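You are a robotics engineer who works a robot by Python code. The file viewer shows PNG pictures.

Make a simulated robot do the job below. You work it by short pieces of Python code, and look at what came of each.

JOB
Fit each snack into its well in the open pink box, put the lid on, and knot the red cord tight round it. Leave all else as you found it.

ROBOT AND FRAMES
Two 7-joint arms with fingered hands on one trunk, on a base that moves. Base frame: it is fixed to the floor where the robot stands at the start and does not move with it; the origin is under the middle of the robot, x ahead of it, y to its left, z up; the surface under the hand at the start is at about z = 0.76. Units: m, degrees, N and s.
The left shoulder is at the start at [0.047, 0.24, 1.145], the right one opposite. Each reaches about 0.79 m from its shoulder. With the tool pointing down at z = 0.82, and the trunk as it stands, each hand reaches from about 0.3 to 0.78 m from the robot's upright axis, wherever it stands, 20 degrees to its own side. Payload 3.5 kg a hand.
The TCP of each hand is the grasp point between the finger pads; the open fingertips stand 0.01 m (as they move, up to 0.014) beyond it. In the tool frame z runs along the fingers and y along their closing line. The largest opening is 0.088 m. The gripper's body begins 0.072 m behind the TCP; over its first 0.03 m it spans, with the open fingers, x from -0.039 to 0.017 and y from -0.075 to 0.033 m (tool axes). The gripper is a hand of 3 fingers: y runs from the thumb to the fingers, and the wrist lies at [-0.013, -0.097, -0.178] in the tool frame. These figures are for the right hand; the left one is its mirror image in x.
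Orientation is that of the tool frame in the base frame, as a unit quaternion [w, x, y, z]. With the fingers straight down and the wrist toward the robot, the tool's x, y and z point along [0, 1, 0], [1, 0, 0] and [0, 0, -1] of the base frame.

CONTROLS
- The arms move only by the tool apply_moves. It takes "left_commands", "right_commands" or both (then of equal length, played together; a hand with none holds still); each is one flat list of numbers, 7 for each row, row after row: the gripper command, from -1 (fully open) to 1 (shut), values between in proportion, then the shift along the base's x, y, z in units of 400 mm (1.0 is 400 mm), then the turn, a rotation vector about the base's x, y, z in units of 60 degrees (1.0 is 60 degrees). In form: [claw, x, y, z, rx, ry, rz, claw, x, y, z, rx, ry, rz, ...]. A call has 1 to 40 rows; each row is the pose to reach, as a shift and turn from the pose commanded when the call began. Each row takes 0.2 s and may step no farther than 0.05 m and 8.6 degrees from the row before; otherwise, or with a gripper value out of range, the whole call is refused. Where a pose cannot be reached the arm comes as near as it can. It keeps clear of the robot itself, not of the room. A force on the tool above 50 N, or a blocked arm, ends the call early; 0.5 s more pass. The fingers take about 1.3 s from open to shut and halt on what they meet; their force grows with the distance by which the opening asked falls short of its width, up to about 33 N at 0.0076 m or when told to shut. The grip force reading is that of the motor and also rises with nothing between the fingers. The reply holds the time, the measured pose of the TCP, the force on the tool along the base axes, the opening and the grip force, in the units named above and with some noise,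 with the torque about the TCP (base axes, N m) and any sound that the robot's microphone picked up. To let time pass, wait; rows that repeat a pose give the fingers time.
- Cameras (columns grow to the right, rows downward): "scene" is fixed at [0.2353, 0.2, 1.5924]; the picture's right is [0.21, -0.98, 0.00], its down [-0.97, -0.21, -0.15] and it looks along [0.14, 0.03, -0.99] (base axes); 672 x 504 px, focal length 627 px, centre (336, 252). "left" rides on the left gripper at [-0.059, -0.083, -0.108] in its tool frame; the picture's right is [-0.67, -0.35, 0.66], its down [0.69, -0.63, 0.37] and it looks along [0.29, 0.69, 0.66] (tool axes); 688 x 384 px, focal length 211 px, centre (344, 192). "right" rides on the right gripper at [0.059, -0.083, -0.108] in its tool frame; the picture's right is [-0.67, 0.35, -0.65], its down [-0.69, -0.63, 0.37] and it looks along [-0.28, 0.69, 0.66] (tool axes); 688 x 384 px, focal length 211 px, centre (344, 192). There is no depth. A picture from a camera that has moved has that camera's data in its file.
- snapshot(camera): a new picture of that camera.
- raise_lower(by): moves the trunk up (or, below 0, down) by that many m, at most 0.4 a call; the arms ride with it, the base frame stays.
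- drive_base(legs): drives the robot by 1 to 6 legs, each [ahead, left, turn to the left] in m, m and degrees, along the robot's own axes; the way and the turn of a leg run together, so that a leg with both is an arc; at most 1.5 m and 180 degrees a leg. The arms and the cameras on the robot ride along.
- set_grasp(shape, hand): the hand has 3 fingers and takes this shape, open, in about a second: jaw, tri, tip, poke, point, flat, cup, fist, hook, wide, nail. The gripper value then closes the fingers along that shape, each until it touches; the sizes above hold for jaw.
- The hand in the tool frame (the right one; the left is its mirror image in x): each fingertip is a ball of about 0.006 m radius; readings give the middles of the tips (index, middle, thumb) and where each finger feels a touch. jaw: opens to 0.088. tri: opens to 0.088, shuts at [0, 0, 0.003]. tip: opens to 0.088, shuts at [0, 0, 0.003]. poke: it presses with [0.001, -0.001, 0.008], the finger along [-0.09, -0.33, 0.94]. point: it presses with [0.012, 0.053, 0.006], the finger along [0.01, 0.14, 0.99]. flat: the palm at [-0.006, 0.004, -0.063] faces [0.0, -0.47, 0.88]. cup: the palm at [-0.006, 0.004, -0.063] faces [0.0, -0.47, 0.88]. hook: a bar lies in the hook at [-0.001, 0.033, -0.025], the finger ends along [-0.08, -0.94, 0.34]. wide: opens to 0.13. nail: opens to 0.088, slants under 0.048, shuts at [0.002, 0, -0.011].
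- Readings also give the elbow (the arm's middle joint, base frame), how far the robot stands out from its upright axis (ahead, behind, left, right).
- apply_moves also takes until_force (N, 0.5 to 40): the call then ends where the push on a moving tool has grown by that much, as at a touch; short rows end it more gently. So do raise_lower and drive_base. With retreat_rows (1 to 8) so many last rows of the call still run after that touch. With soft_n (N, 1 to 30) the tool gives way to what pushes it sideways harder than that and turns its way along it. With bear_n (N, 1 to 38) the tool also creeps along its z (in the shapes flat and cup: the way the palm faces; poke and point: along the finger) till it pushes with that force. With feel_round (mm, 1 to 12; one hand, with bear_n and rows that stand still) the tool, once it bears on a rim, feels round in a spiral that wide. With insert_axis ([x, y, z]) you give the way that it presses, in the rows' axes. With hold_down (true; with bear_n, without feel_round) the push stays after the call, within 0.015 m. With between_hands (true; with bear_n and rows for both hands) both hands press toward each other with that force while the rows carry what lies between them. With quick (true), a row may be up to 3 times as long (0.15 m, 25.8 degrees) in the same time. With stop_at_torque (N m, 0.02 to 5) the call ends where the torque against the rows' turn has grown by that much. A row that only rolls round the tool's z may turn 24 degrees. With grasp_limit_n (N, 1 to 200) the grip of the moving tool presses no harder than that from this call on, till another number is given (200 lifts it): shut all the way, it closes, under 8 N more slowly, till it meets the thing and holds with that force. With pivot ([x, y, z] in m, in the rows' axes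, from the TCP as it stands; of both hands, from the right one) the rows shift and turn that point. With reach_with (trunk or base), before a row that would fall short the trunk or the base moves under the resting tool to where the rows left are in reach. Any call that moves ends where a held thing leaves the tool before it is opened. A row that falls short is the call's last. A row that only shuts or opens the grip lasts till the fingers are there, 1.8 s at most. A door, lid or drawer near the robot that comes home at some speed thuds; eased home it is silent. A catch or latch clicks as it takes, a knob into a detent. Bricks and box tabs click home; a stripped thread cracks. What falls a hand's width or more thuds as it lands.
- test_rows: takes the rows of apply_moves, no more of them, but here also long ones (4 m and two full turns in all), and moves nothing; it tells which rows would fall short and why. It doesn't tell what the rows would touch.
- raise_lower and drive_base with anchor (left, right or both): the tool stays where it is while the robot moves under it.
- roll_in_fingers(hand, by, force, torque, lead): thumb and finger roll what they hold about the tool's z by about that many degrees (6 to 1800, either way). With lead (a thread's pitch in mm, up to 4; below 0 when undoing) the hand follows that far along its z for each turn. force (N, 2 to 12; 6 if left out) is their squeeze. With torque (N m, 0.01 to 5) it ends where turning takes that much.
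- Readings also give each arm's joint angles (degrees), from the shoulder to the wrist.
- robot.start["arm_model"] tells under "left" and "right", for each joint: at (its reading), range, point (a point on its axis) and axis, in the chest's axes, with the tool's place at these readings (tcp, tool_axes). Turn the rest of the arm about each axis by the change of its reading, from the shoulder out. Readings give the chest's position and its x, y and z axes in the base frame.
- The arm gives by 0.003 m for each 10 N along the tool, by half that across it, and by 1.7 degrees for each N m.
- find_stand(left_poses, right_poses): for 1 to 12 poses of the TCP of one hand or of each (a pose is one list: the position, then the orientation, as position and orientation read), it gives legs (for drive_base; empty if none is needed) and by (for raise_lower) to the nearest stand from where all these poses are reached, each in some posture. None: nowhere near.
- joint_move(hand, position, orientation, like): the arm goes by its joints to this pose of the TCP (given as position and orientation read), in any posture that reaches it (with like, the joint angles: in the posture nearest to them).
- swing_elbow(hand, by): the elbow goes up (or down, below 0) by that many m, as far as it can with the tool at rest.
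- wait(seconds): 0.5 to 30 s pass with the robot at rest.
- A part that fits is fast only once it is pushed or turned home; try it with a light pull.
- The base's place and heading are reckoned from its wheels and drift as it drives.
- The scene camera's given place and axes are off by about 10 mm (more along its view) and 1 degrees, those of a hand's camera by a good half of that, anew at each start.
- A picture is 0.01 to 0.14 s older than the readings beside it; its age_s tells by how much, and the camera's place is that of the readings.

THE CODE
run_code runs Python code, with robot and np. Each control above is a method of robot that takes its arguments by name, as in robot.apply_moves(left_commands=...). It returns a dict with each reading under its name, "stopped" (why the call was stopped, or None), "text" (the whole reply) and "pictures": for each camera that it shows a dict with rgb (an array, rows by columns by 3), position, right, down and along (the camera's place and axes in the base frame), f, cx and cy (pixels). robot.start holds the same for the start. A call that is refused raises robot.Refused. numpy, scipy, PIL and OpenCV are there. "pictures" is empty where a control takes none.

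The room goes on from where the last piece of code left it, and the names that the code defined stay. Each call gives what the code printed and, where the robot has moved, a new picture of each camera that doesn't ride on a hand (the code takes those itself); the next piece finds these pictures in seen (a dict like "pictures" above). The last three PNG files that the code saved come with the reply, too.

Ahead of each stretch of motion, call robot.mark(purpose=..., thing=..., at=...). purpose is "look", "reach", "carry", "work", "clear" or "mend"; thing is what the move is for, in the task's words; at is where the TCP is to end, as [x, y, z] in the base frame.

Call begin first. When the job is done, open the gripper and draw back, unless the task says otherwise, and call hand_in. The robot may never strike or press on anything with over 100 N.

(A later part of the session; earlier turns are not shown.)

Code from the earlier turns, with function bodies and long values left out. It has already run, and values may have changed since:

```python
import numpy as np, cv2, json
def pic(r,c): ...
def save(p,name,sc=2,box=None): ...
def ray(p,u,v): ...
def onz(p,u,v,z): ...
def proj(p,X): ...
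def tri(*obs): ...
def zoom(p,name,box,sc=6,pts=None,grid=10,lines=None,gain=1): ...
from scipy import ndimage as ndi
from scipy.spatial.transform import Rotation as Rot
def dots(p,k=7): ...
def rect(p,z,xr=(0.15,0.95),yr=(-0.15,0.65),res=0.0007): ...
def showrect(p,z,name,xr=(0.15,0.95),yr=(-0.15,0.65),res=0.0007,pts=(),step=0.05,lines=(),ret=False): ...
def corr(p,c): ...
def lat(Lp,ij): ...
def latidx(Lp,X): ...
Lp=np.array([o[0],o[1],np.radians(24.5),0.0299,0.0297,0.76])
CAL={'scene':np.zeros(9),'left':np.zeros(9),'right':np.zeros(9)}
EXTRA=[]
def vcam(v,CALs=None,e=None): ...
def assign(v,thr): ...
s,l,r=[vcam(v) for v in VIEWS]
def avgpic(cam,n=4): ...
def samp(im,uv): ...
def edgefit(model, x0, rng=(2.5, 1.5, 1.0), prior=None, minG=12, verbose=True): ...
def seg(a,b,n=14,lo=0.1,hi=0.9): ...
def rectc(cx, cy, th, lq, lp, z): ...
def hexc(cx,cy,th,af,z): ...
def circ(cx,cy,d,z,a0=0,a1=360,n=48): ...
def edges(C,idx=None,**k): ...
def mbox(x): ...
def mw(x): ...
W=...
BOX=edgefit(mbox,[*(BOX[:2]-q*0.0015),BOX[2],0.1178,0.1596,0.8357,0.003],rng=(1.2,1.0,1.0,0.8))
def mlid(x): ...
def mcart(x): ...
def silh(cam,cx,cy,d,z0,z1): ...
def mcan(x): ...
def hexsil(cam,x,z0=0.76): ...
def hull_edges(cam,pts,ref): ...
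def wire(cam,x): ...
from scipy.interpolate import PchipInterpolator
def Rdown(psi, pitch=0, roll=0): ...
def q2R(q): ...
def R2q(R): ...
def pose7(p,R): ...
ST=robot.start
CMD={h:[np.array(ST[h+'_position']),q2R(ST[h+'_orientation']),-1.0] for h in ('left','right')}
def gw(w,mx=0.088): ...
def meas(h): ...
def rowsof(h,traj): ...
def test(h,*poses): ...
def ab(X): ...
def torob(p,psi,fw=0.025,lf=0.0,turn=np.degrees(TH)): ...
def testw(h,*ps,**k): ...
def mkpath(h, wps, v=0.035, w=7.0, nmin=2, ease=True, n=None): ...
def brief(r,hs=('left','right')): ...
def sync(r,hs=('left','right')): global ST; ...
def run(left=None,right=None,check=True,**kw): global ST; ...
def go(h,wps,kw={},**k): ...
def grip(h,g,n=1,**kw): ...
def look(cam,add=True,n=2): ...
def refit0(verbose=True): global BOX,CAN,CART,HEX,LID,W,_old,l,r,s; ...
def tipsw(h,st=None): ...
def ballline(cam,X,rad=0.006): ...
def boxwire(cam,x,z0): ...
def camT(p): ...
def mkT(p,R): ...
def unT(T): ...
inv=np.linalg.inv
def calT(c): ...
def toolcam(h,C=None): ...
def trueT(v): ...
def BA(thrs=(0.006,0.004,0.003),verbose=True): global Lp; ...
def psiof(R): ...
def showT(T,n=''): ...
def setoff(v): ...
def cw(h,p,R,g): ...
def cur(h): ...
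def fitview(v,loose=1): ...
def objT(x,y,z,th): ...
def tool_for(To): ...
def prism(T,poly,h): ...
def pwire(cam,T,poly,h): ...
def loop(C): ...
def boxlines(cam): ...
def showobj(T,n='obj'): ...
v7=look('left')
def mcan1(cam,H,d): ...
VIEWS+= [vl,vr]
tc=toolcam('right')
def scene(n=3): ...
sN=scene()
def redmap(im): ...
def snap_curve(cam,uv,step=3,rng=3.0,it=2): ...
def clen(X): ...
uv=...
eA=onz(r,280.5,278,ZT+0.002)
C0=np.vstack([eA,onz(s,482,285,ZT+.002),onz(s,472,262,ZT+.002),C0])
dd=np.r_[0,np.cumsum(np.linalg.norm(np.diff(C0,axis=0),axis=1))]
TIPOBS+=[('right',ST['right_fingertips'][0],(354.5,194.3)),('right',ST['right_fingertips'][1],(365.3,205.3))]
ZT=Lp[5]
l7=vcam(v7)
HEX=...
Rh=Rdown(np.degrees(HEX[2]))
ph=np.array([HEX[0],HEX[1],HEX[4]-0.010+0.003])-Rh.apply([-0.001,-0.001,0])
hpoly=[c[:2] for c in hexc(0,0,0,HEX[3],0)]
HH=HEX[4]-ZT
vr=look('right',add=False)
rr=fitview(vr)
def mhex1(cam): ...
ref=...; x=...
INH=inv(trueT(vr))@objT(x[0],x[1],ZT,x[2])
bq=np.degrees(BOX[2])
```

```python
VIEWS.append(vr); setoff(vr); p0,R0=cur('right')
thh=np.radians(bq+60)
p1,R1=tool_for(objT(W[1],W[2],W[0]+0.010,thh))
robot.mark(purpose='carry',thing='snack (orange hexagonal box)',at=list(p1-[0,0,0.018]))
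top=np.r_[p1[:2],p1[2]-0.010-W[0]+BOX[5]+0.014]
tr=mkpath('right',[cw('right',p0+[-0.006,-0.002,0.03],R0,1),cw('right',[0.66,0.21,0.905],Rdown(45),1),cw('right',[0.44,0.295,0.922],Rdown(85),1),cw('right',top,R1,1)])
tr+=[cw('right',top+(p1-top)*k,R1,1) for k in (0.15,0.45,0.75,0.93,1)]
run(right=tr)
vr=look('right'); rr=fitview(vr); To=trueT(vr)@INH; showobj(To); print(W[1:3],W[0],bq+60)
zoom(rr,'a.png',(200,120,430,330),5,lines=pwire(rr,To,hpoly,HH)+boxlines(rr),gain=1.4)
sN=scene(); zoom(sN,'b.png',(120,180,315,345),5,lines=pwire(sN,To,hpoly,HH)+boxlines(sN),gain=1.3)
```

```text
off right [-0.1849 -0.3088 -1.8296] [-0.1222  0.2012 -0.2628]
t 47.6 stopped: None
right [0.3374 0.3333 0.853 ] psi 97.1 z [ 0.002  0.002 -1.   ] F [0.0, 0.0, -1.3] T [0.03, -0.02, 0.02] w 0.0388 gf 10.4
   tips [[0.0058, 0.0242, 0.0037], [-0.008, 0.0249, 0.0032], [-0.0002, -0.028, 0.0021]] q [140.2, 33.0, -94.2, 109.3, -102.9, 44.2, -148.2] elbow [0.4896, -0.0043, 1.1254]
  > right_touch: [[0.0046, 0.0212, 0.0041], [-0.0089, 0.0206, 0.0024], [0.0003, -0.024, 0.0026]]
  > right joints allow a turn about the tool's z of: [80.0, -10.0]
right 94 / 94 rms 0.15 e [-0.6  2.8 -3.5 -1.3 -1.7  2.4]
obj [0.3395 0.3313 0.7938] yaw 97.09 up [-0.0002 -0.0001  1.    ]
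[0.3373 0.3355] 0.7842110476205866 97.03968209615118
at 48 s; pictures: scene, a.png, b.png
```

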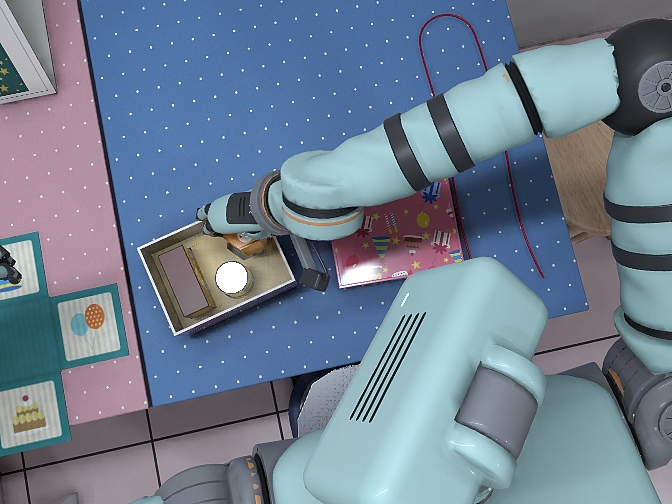

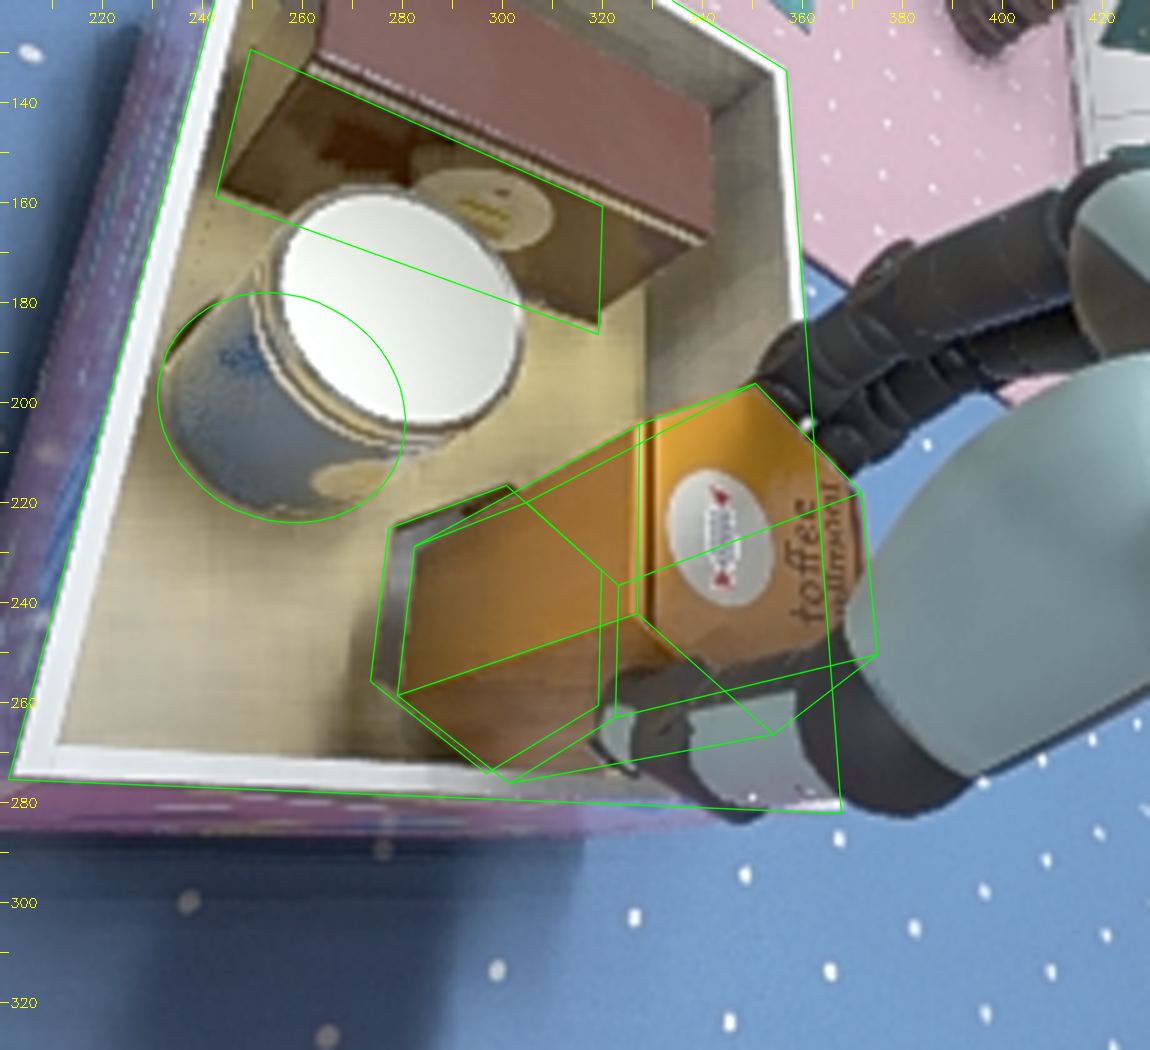

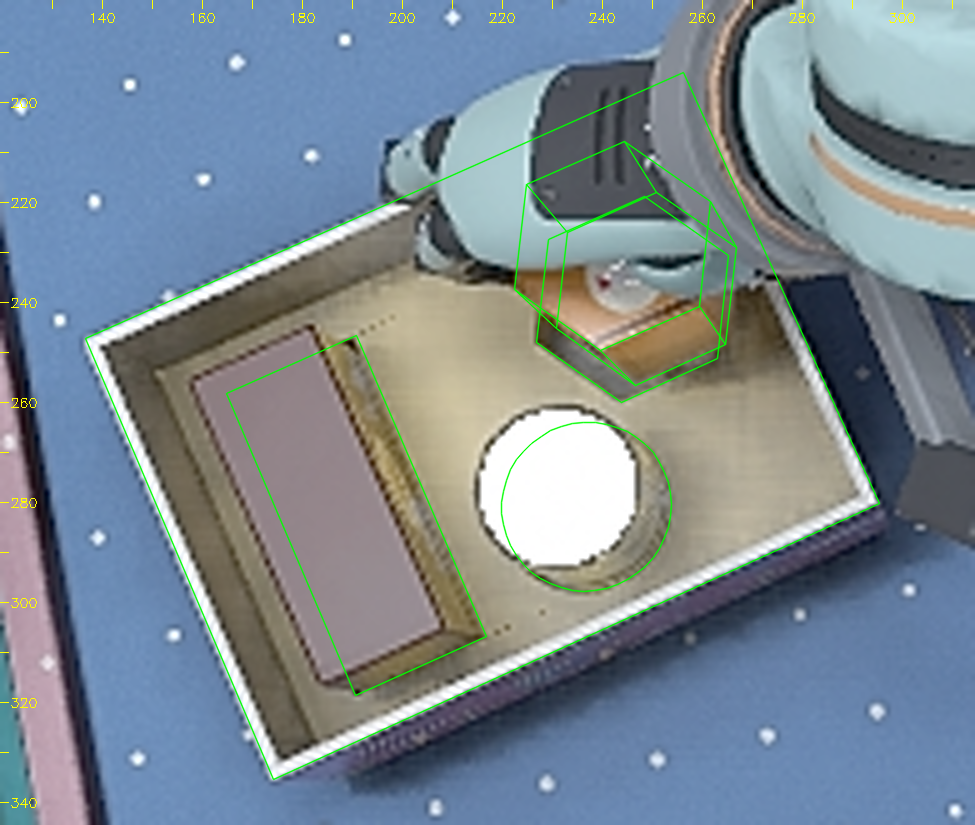

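```python
def dT(x): return mkT(x[:3],Rot.from_rotvec(x[3:6]))
def vis_edges(cam,B,C,which):
    out=[]; n=len(B)
    for kind,i in which:
        out.append((cam,seg(*{'t':(C[i],C[(i+1)%n]),'b':(B[i],B[(i+1)%n]),'v':(B[i],C[i])}[kind],n=8,lo=.15,hi=.85)))
    return out
B,C=prism(To,hpoly,HH)
print([np.round(proj(rr,b)) for b in B],[np.round(proj(rr,b)) for b in C]); print([np.round(proj(sN,b)) for b in B],[np.round(proj(sN,b)) for b in C])
zoom(sN,'b.png',(210,215,280,270),14,gain=1.2)
zoom(sN,'c.png',(210,215,280,270),14,lines=pwire(sN,To,hpoly,HH)+boxlines(sN),gain=1.2)
zoom(rr,'a.png',(260,185,385,285),9,gain=1.4)
```

```text
[array([305., 220.]), array([282., 229.]), array([279., 259.]), array([301., 276.]), array([323., 263.]), array([323., 237.])] [array([351., 196.]), array([327., 204.]), array([327., 242.]), array([354., 266.]), array([375., 250.]), array([372., 218.])]
[array([231., 245.]), array([247., 257.]), array([265., 248.]), array([267., 229.]), array([251., 218.]), array([233., 226.])] [array([222., 237.]), array([240., 250.]), array([259., 241.]), array([262., 220.]), array([244., 208.]), array([225., 216.])]
at 48 s; pictures: b.png, c.png, a.png
```

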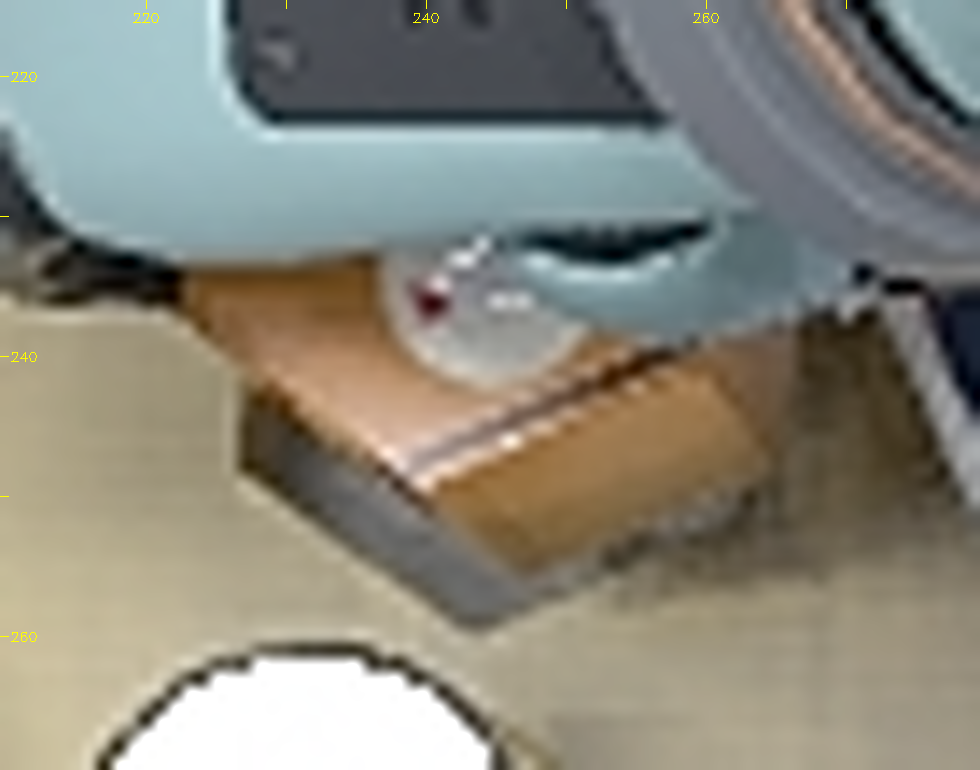

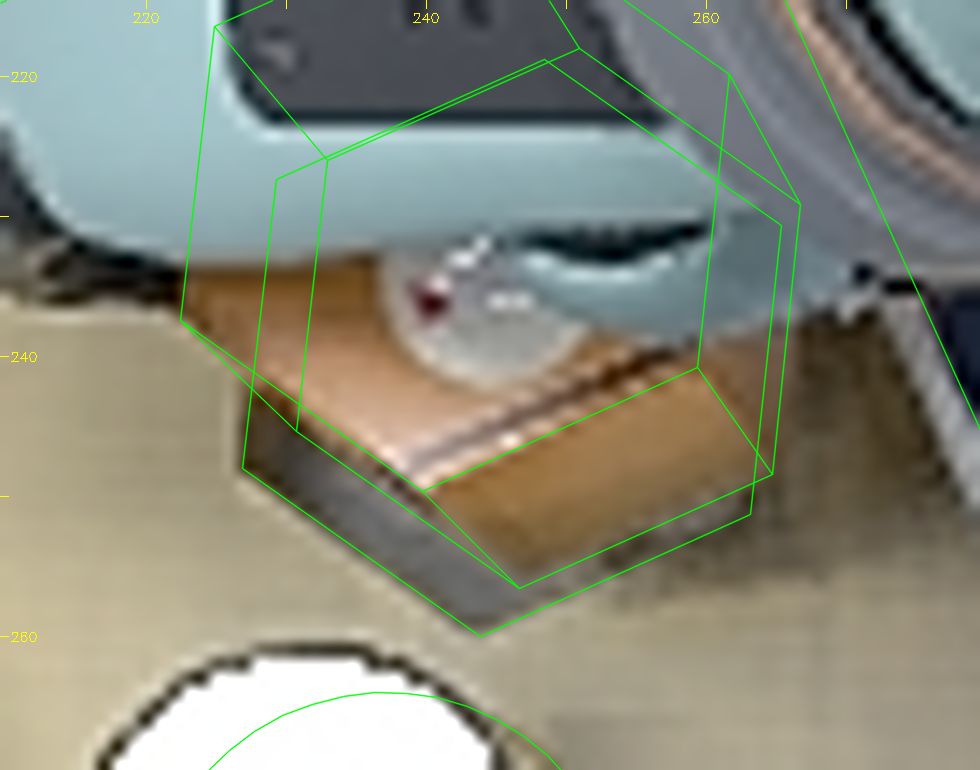

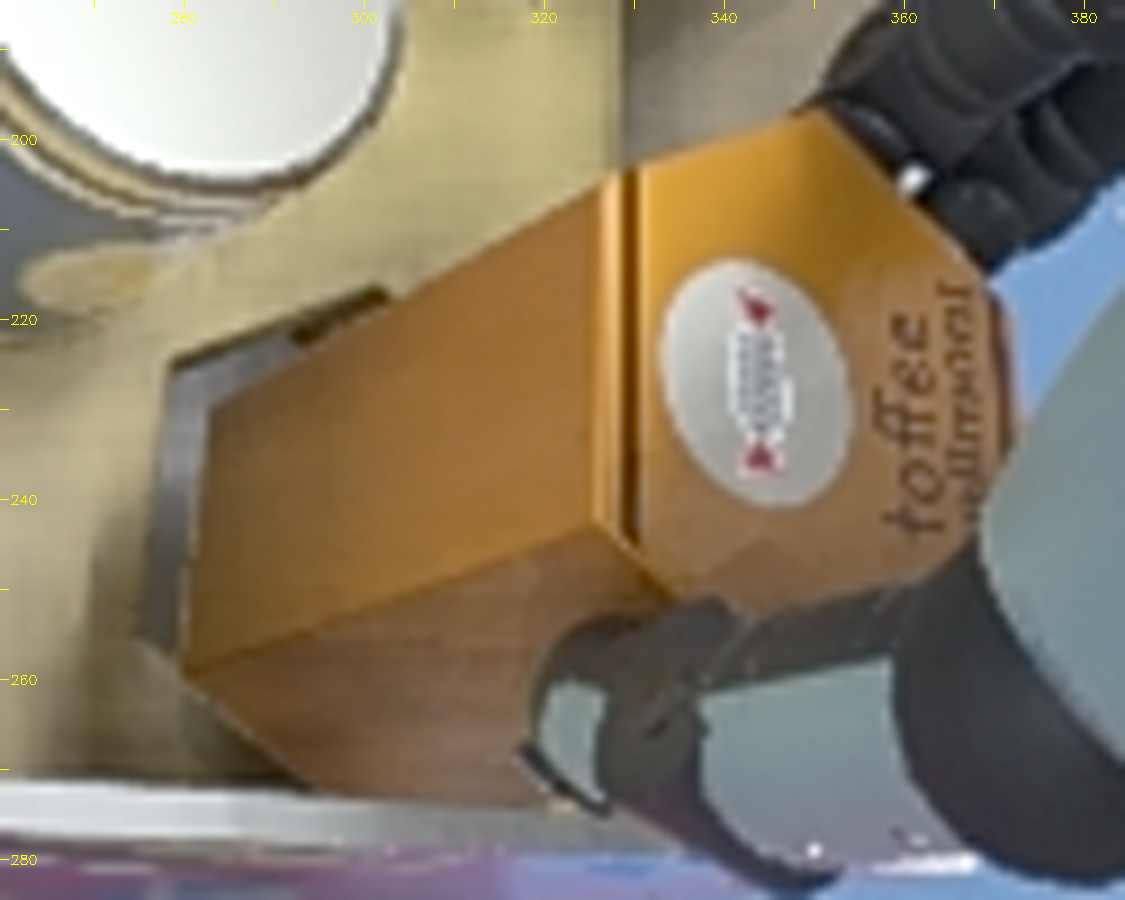

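```python
setoff(vr)
d=np.array([W[1]-To[0,3]-0.0006,W[2]-To[1,3]+0.0004,0]); p0,R0,_=CMD['right']
dz=To[2,3]-(W[0]-0.0075)
r_=run(right=[(p0+d*0.8-[0,0,0.001],R0,1)]+[(p0+d-[0,0,z],R0,1) for z in np.linspace(0.004,dz,4)],until_force=2.0)
vr=look('right',add=False); rr=fitview(vr); To=trueT(vr)@INH; showobj(To)
zoom(rr,'a.png',(220,140,430,330),5,lines=pwire(rr,To,hpoly,HH)[:1]+boxlines(rr)[:2],gain=1.4)
```

```text
off right [ 2.0216 -4.5095 -2.2289] [-0.1167  0.1895 -0.2141]
t 49.1 stopped: stopped in row 5 (right hand): the force on the tool changed by as much as was asked; the commanded pose now lies on the row's line, as far along as the tool got
right [0.334  0.341  0.8426] psi 97.1 z [ 0.002  0.    -1.   ] F [-0.5, -0.3, -1.1] T [-0.05, 0.01, -0.03] w 0.0384 gf 10.4
   tips [[0.0058, 0.0242, 0.0037], [-0.0097, 0.0236, 0.003], [0.0001, -0.0282, 0.0021]] q [139.6, 31.0, -94.6, 108.0, -104.6, 43.7, -146.7] elbow [0.4859, 0.0018, 1.1208]
  > right_touch: [[0.0054, 0.0213, 0.0027], [-0.0093, 0.02, 0.0031], [0.0001, -0.0239, 0.0033]]
  > right joints allow a turn about the tool's z of: [80.0, -10.0]
  > stopped in row 5 (right hand): the force on the tool changed by as much as was asked; the commanded pose now lies on the row's line, as far along as the tool got
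right 89 / 89 rms 0.14 e [-0.7  1.7 -3.2 -1.6 -1.4  1.1]
obj [0.3354 0.3385 0.7842] yaw 97.08 up [-0.0005  0.0011  1.    ]
at 49 s; pictures: scene, a.png
```

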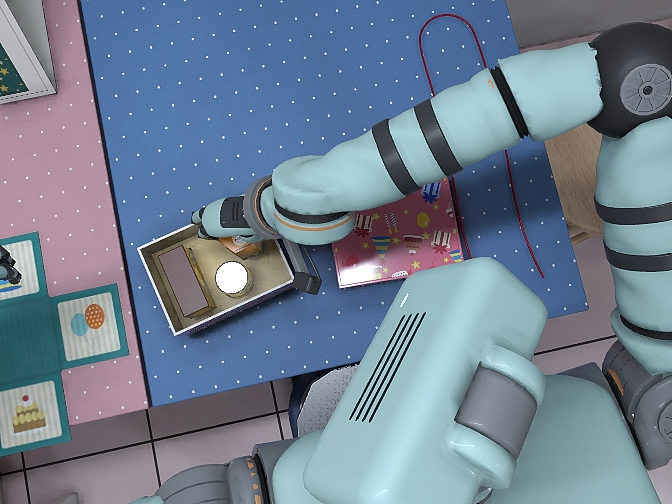

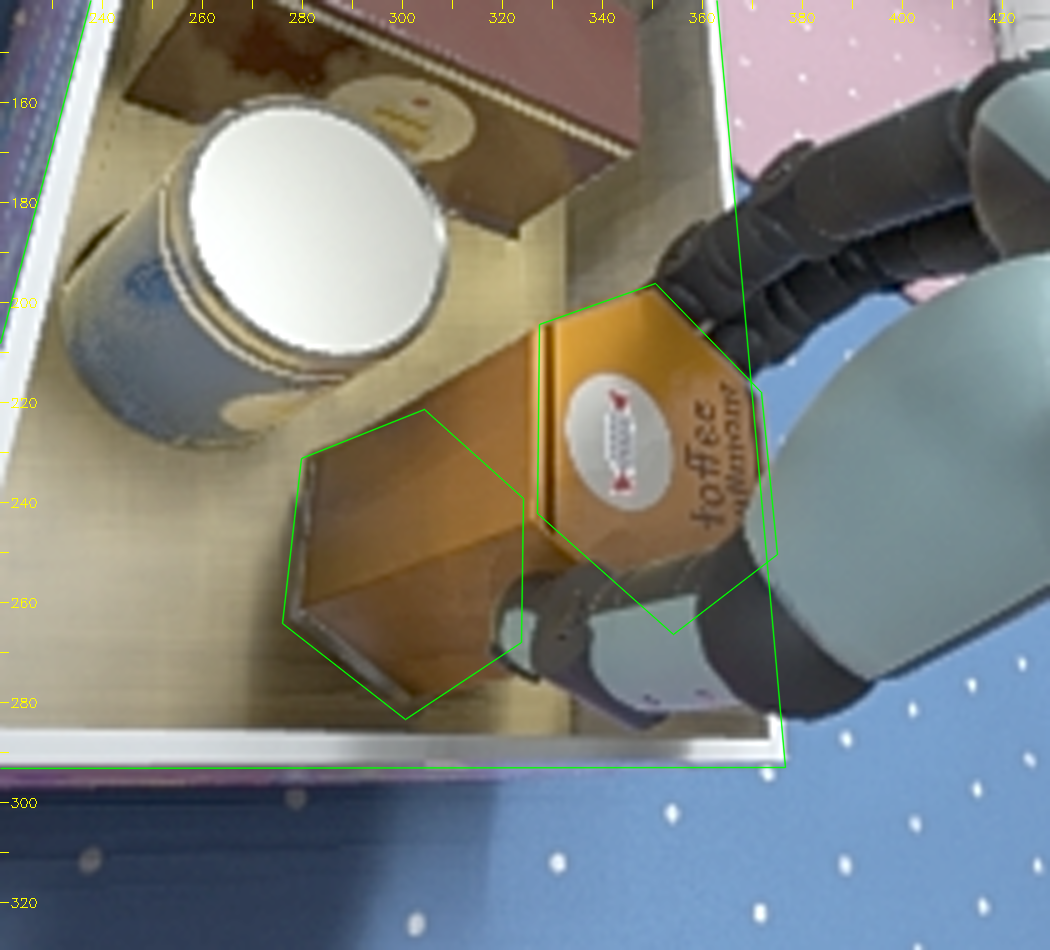

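```python
robot.mark(purpose='mend',thing='snack (orange hexagonal box)',at=[0.336,0.338,0.836])
p0,R0,_=CMD['right']; d=np.array([0.0010,-0.0022,0])
run(right=[(p0+d*0.3+[0,0,0.002],R0,1),(p0+d+[0,0,0.002],R0,1)])
vr=look('right',add=False); rr=fitview(vr); To=trueT(vr)@INH; showobj(To); print(W[1:3])
zoom(rr,'a.png',(260,185,385,295),8,lines=pwire(rr,To,hpoly,HH)[:2]+boxlines(rr)[1:2],gain=1.4)
sN=scene(); zoom(sN,'b.png',(210,215,280,270),12,lines=pwire(sN,To,hpoly,HH)[:2]+boxlines(sN)[1:2],gain=1.2)
```

```text
t 50.4 stopped: None
right [0.3355 0.3384 0.8458] psi 97.1 z [ 0.002  0.002 -1.   ] F [-0.6, 0.2, 0.0] T [0.01, 0.03, 0.0] w 0.0384 gf 10.0
   tips [[0.0058, 0.0242, 0.0037], [-0.0097, 0.0236, 0.003], [0.0001, -0.0282, 0.0021]] q [139.7, 31.6, -94.5, 108.5, -104.3, 43.8, -147.0] elbow [0.4867, 0.0038, 1.1222]
  > right_touch: [[0.0054, 0.0208, 0.0045], [-0.0089, 0.0207, 0.0035], [-0.0001, -0.0236, 0.0019]]
  > right joints allow a turn about the tool's z of: [80.0, -10.0]
right 91 / 91 rms 0.16 e [-1.2  2.4 -3.2 -2.3 -0.   3.4]
obj [0.3365 0.3365 0.7869] yaw 97.07 up [-0.0003 -0.0003  1.    ]
[0.3373 0.3355]
at 50 s; pictures: scene, a.png, b.png
```

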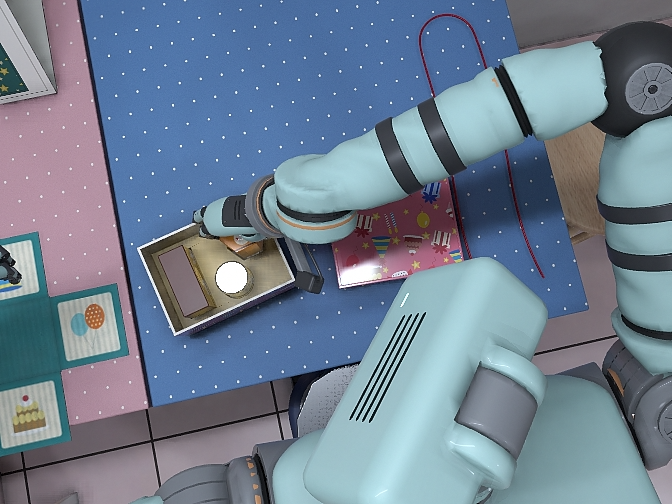

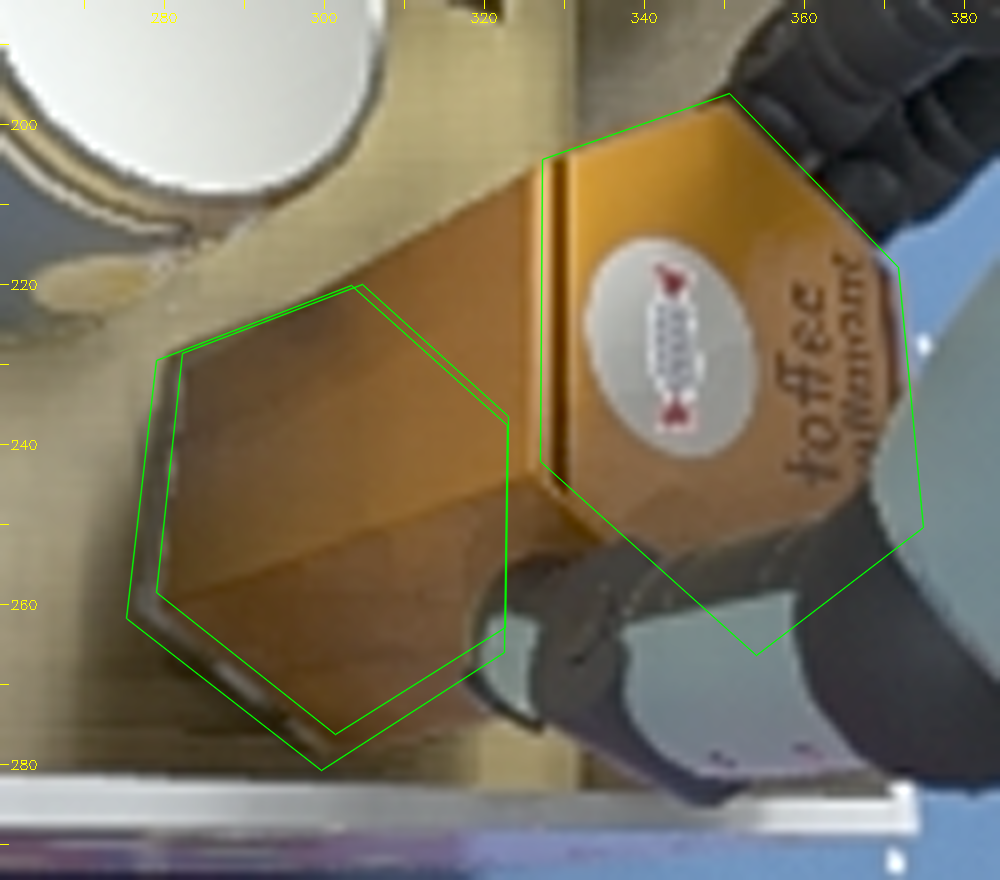

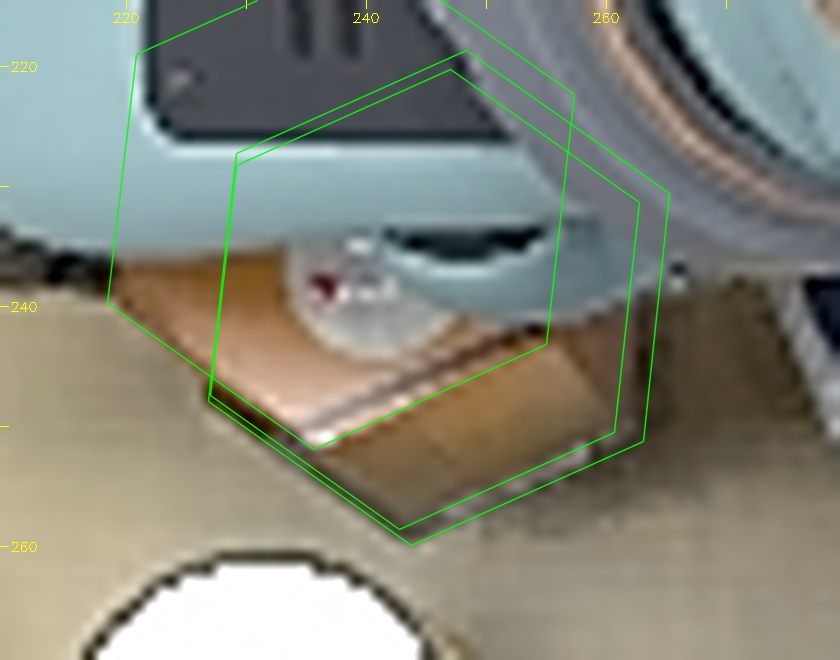

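```python
robot.mark(purpose='carry',thing='snack (orange hexagonal box)',at=[0.336,0.338,0.836])
p0,R0,_=CMD['right']; dz=To[2,3]-(W[0]-0.0075)
r_=run(right=[(p0-[0,0.0003,z],R0,1) for z in np.linspace(0.003,dz,3)],until_force=2.0)
if not r_['stopped']:
    robot.mark(purpose='clear',thing='snack (orange hexagonal box)',at=list(cur('right')[0]))
    grip('right',gw(0.049))
vr=look('right',add=False); rr=fitview(vr); To=trueT(vr)@INH; showobj(To)
zoom(rr,'a.png',(200,120,430,330),5,lines=pwire(rr,objT(W[1],W[2],ZT+0.003,thh),hpoly,HH)[:1]+boxlines(rr)[:2],gain=1.4)
```

```text
t 51.5 stopped: stopped in row 3 (right hand): the force on the tool changed by as much as was asked; the commanded pose now lies on the row's line, as far along as the tool got
right [0.3351 0.3376 0.8428] psi 97.1 z [ 0.002  0.002 -1.   ] F [0.3, 0.2, -0.8] T [-0.02, -0.01, 0.0] w 0.0391 gf 10.1
   tips [[0.0054, 0.024, 0.0036], [-0.0097, 0.0236, 0.003], [0.0014, -0.0283, 0.0032]] q [139.5, 31.4, -94.7, 108.7, -105.0, 43.7, -146.3] elbow [0.4887, 0.0003, 1.1208]
  > right_touch: [[0.0055, 0.0218, 0.0035], [-0.0093, 0.02, 0.0037], [0.0016, -0.0235, 0.0037]]
  > right joints allow a turn about the tool's z of: [80.0, -10.0]
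  > stopped in row 3 (right hand): the force on the tool changed by as much as was asked; the commanded pose now lies on the row's line, as far along as the tool got
right 89 / 89 rms 0.16 e [-1.3  1.6 -3.3 -1.2 -2.5  2.4]
obj [0.3363 0.336  0.7838] yaw 97.08 up [0.     0.0005 1.    ]
at 52 s; pictures: scene, a.png
```

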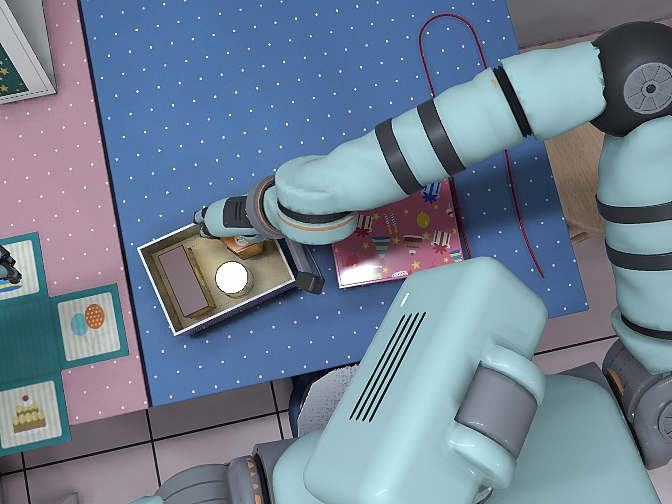

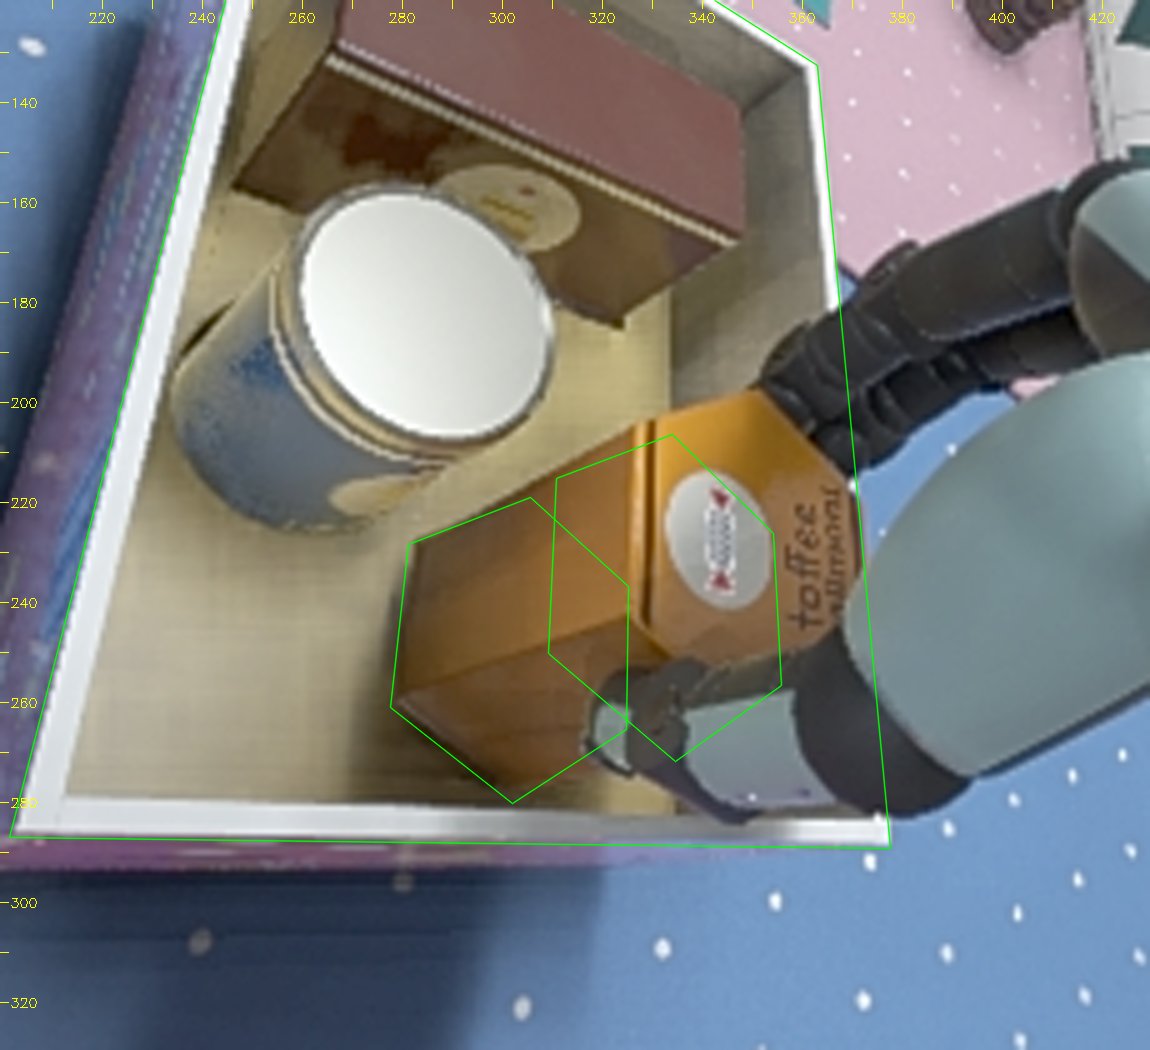

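```python
sN=scene(4)
def mhex6(x):
    T=To@mkT([0,0,HH],Rot.identity())@dT(x)@mkT([0,0,-HH],Rot.identity()); B,C=prism(T,hpoly,HH)
    return vis_edges(rr,B,C,[('t',0),('t',5),('t',1),('v',1),('v',2),('b',1),('b',2)])+vis_edges(sN,B,C,[('t',0),('t',1),('b',1),('v',2)])
x=edgefit(mhex6,np.zeros(6),rng=(2.5,1.5,1.2),minG=8,prior=lambda x:x/np.array([.002,.002,.002,.05,.05,.05])*0.3)
T6=To@mkT([0,0,HH],Rot.identity())@dT(x)@mkT([0,0,-HH],Rot.identity()); showobj(T6); print(W[1:3],W[0])
zoom(rr,'a.png',(260,185,385,295),9,gain=1.6)
zoom(rr,'b.png',(260,185,385,295),9,lines=pwire(rr,T6,hpoly,HH)+boxlines(rr)[1:2],gain=1.6)
zoom(sN,'c.png',(210,215,280,270),14,gain=1.3)
```

```text
n 93 med 0.21 rms 0.38
obj [0.3359 0.3348 0.7837] yaw 96.33 up [0.0119 0.0252 0.9996]
[0.3373 0.3355] 0.7842110476205866
at 52 s; pictures: a.png, b.png, c.png
```

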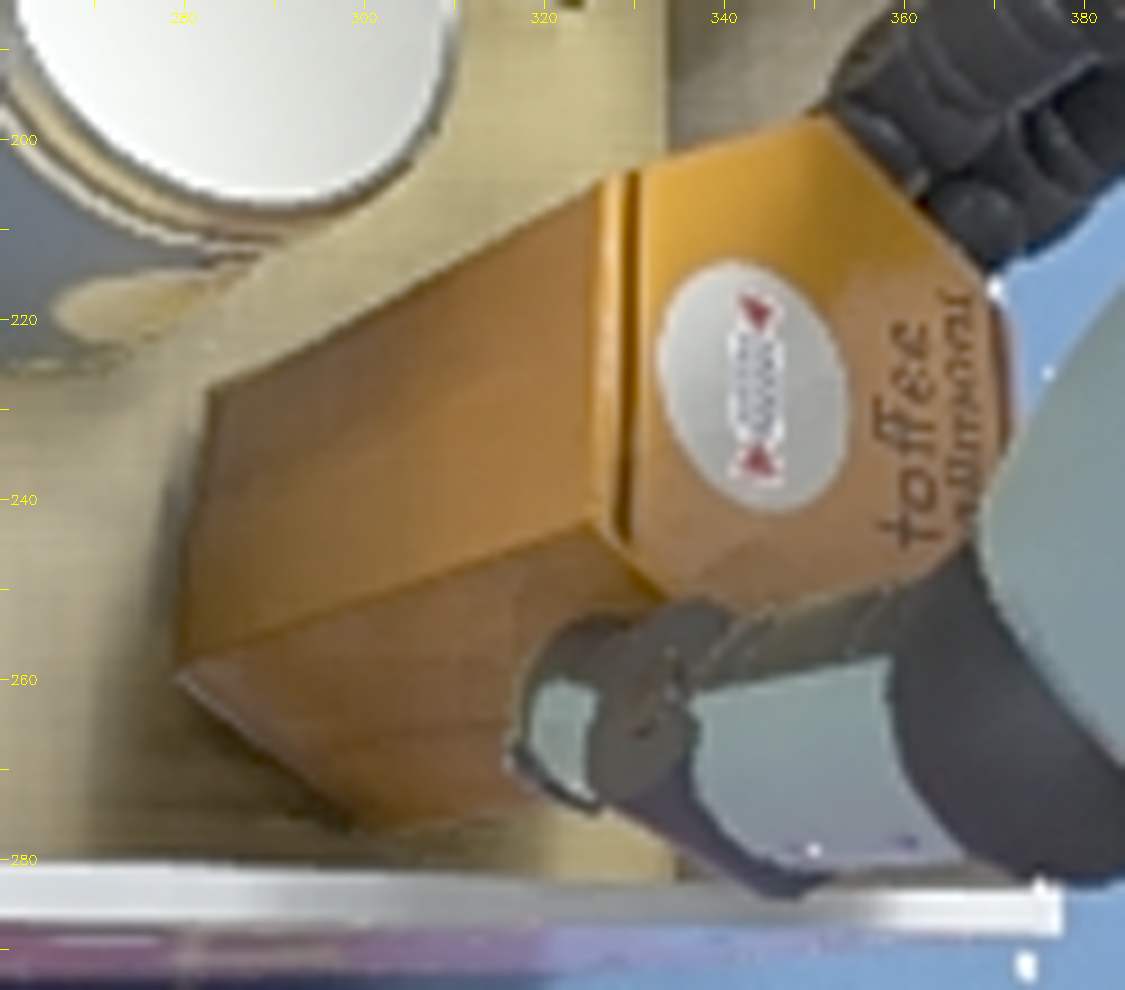

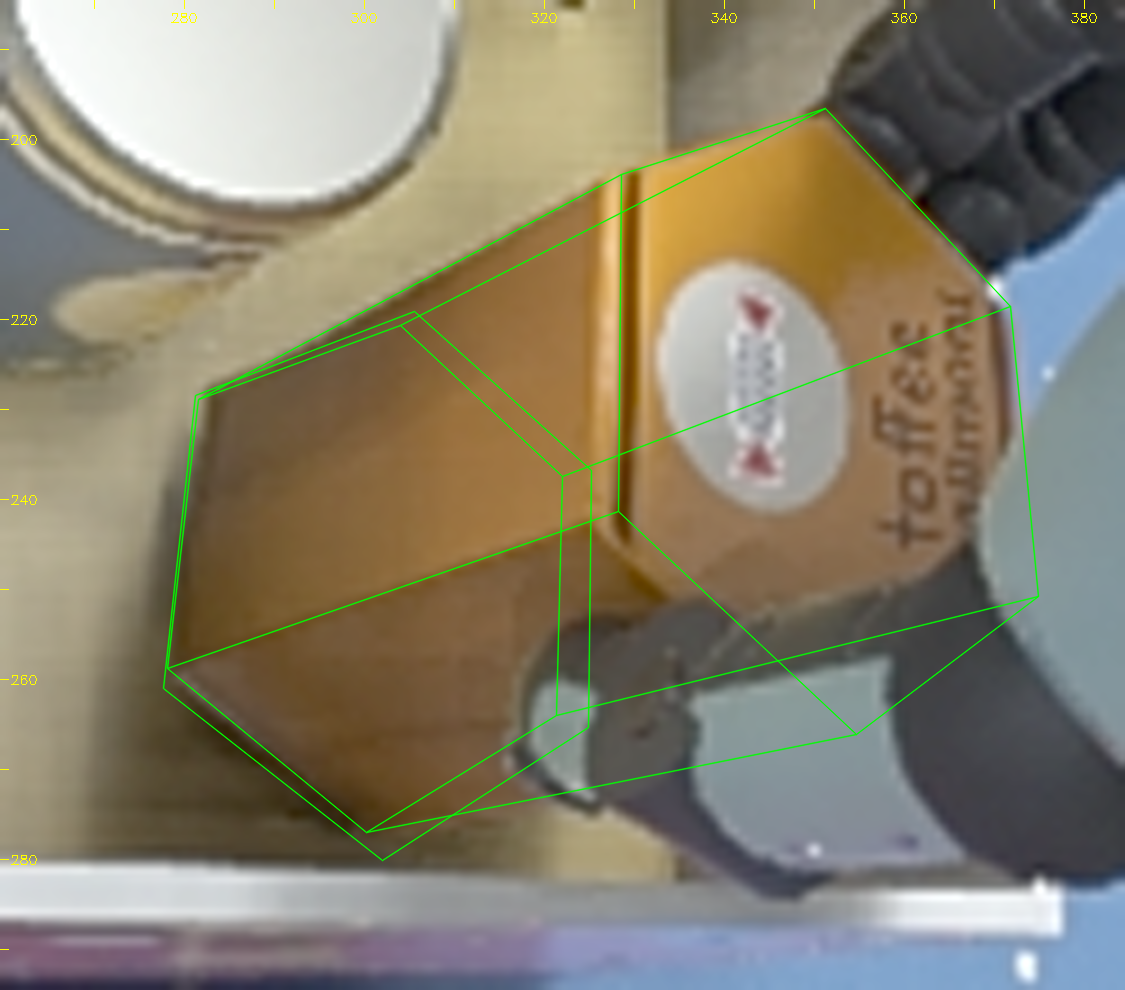

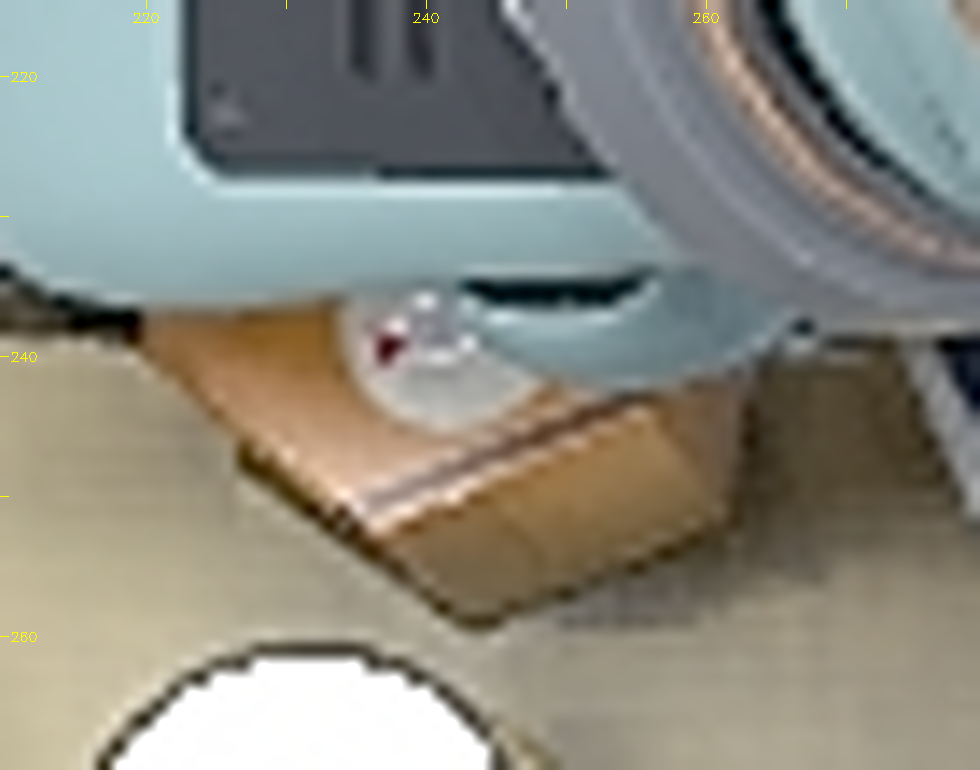

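```python
robot.mark(purpose='mend',thing='snack (orange hexagonal box)',at=[0.337,0.338,0.836])
p0,R0,_=CMD['right']; d=np.array([0.0017,0.0006,0])
r_=run(right=[(p0+d+[0,0,0.0008],R0,1),(p0+d-[0,0,0.002],R0,1),(p0+d-[0,0,0.007],R0,1)],until_force=2.5)
vr=look('right',add=False); rr=fitview(vr); To=trueT(vr)@INH; showobj(To)
zoom(rr,'a.png',(250,175,395,305),7,lines=boxlines(rr)[1:2],gain=1.6)
```

```text
t 52.6 stopped: None
right [0.3364 0.3394 0.8353] psi 97.1 z [-0.     0.002 -1.   ] F [0.2, 0.3, -0.9] T [-0.03, 0.04, -0.01] w 0.0389 gf 10.2
   tips [[0.0054, 0.024, 0.0036], [-0.0097, 0.0236, 0.003], [-0.0002, -0.0281, 0.0025]] q [138.7, 31.1, -95.3, 108.9, -106.5, 43.0, -145.1] elbow [0.4879, 0.0054, 1.1154]
  > right_touch: [[0.0046, 0.0218, 0.0032], [-0.0091, 0.0197, 0.0031], [0.0006, -0.0236, 0.0039]]
  > right joints allow a turn about the tool's z of: [80.0, -10.0]
right 85 / 86 rms 0.15 e [-0.1  3.  -3.4 -0.5  0.3 -0.2]
obj [0.3373 0.3356 0.776 ] yaw 97.11 up [ 0.0001 -0.0013  1.    ]
at 53 s; pictures: scene, a.png
```

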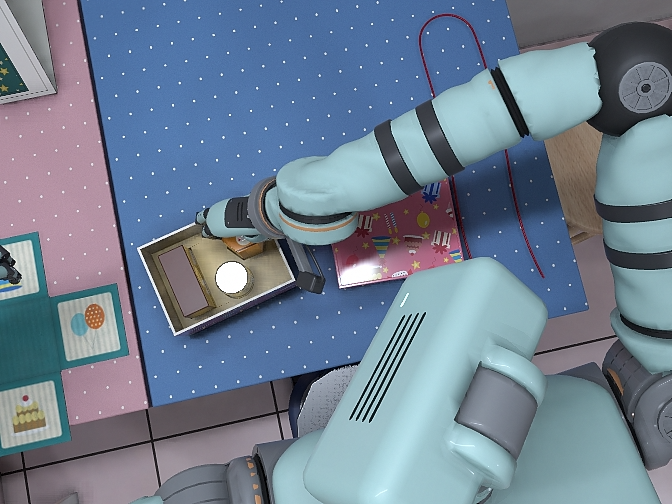

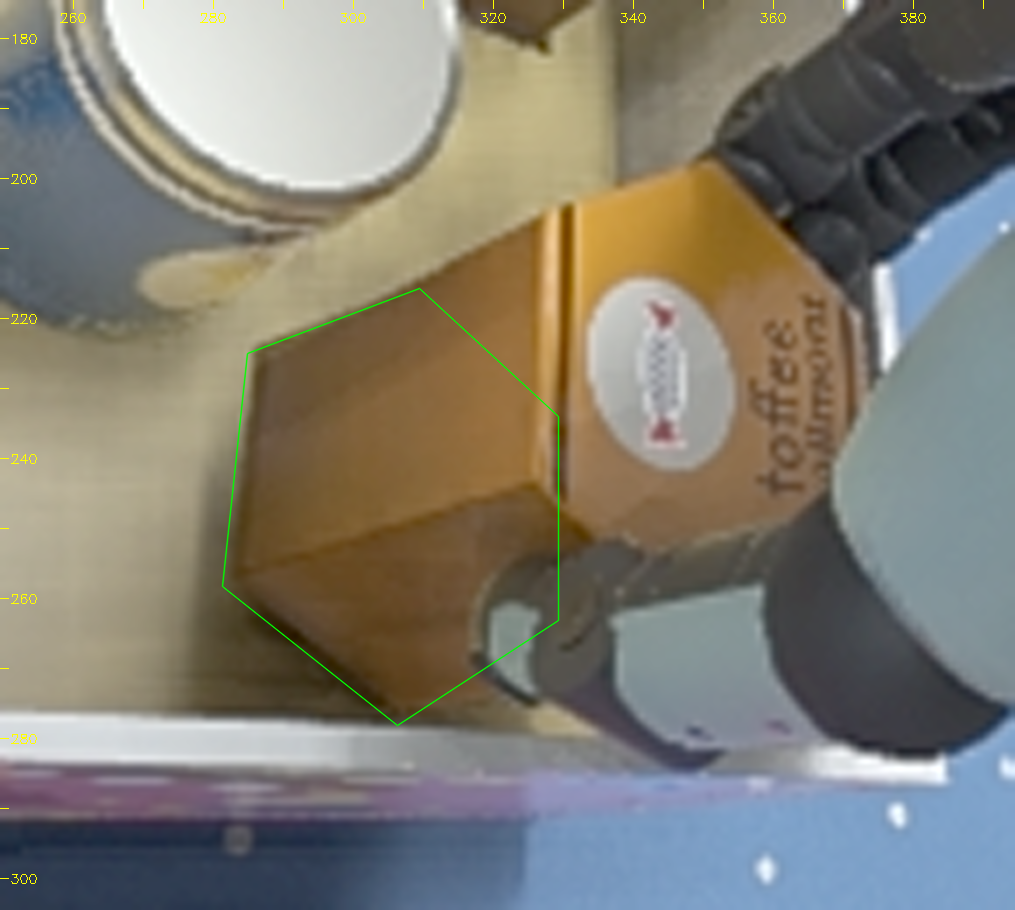

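```python
setoff(vr)
robot.mark(purpose='clear',thing='snack (orange hexagonal box)',at=[0.37,0.27,0.90])
grip('right',gw(0.049))
vr=look('right',add=False); rr=fitview(vr)
zoom(rr,'a.png',(200,120,430,330),5,lines=pwire(rr,objT(W[1],W[2],ZT+0.003,thh),hpoly,HH)[:1]+boxlines(rr)[:1],gain=1.4)
p0,R0=cur('right')
go('right',[cw('right',p0+[0,0,0.03],R0,gw(0.049)),cw('right',[0.39,0.24,0.90],Rdown(75),gw(0.07))])
r_=robot.raise_lower(by=0.18,anchor='both'); sync(r_); brief(r_); print(r_['chest position'],r_['trunk travel left (down, up)'])
```

```text
off right [-0.4998 -3.113  -0.5064] [ 0.0182  0.0462 -0.1477]
t 53.8 stopped: None
right [0.3367 0.3391 0.837 ] psi 97.1 z [ 0.002  0.002 -1.   ] F [-1.0, 0.6, 0.4] T [0.02, -0.02, 0.02] w 0.0491 gf 0.1
   tips [[0.0045, 0.0302, 0.0024], [-0.0083, 0.0294, 0.0038], [-0.0002, -0.0308, 0.0032]] q [138.8, 31.1, -95.3, 108.8, -106.4, 43.1, -145.3] elbow [0.4876, 0.0043, 1.1157]
  > left_mean force: [0.05, -0.11, -0.13]
  > right_mean force: [-0.06, 0.02, -0.4]
  > right_touch: [-, -, [-0.0042, -0.0377, 0.0026]]
  > right joints allow a turn about the tool's z of: [80.0, -10.0]
right 88 / 89 rms 0.17 e [-0.9  3.  -3.4 -0.9 -0.7  2.7]
t 55.6 stopped: None
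right [0.3917 0.2406 0.9008] psi 75.2 z [-0.002 -0.004 -1.   ] F [0.5, 0.1, -0.2] T [0.02, -0.01, -0.02] w 0.0707 gf 0.1
   tips [[0.0045, 0.0412, 0.004], [-0.0089, 0.041, 0.002], [-0.001, -0.0411, 0.0029]] q [148.1, 52.3, -96.1, 125.9, -108.2, 55.4, -130.5] elbow [0.4913, -0.1055, 1.1686]
  > right joints allow a turn about the tool's z of: [330.0, -20.0]
t 58.9 stopped: None
left [0.2004 0.5606 0.9377] psi -29.1 z [-0.008 -0.002 -1.   ] F [-0.6, 0.1, 0.9] T [0.04, -0.01, -0.01] w 0.0454 gf 0.0
   tips [[-0.0045, 0.0284, 0.0045], [0.0105, 0.0292, 0.004], [-0.0002, -0.0297, 0.0035]] q [-1.7, 85.7, 3.2, 104.0, 131.5, -70.5, -30.4] elbow [-0.1515, 0.5252, 1.1396]
right [0.3915 0.2422 0.8988] psi 75.2 z [-0.003 -0.006 -1.   ] F [0.5, 0.4, 0.0] T [-0.01, -0.02, 0.02] w 0.071 gf 0.1
   tips [[0.0045, 0.0412, 0.004], [-0.0089, 0.041, 0.002], [-0.001, -0.0411, 0.0029]] q [107.5, 33.5, -110.2, 109.7, -143.4, 39.8, -111.7] elbow [0.4633, -0.0728, 1.247]
[0.0297, 0.0168, 1.1681] [-0.248, 0.207]
at 59 s; pictures: scene, a.png
```

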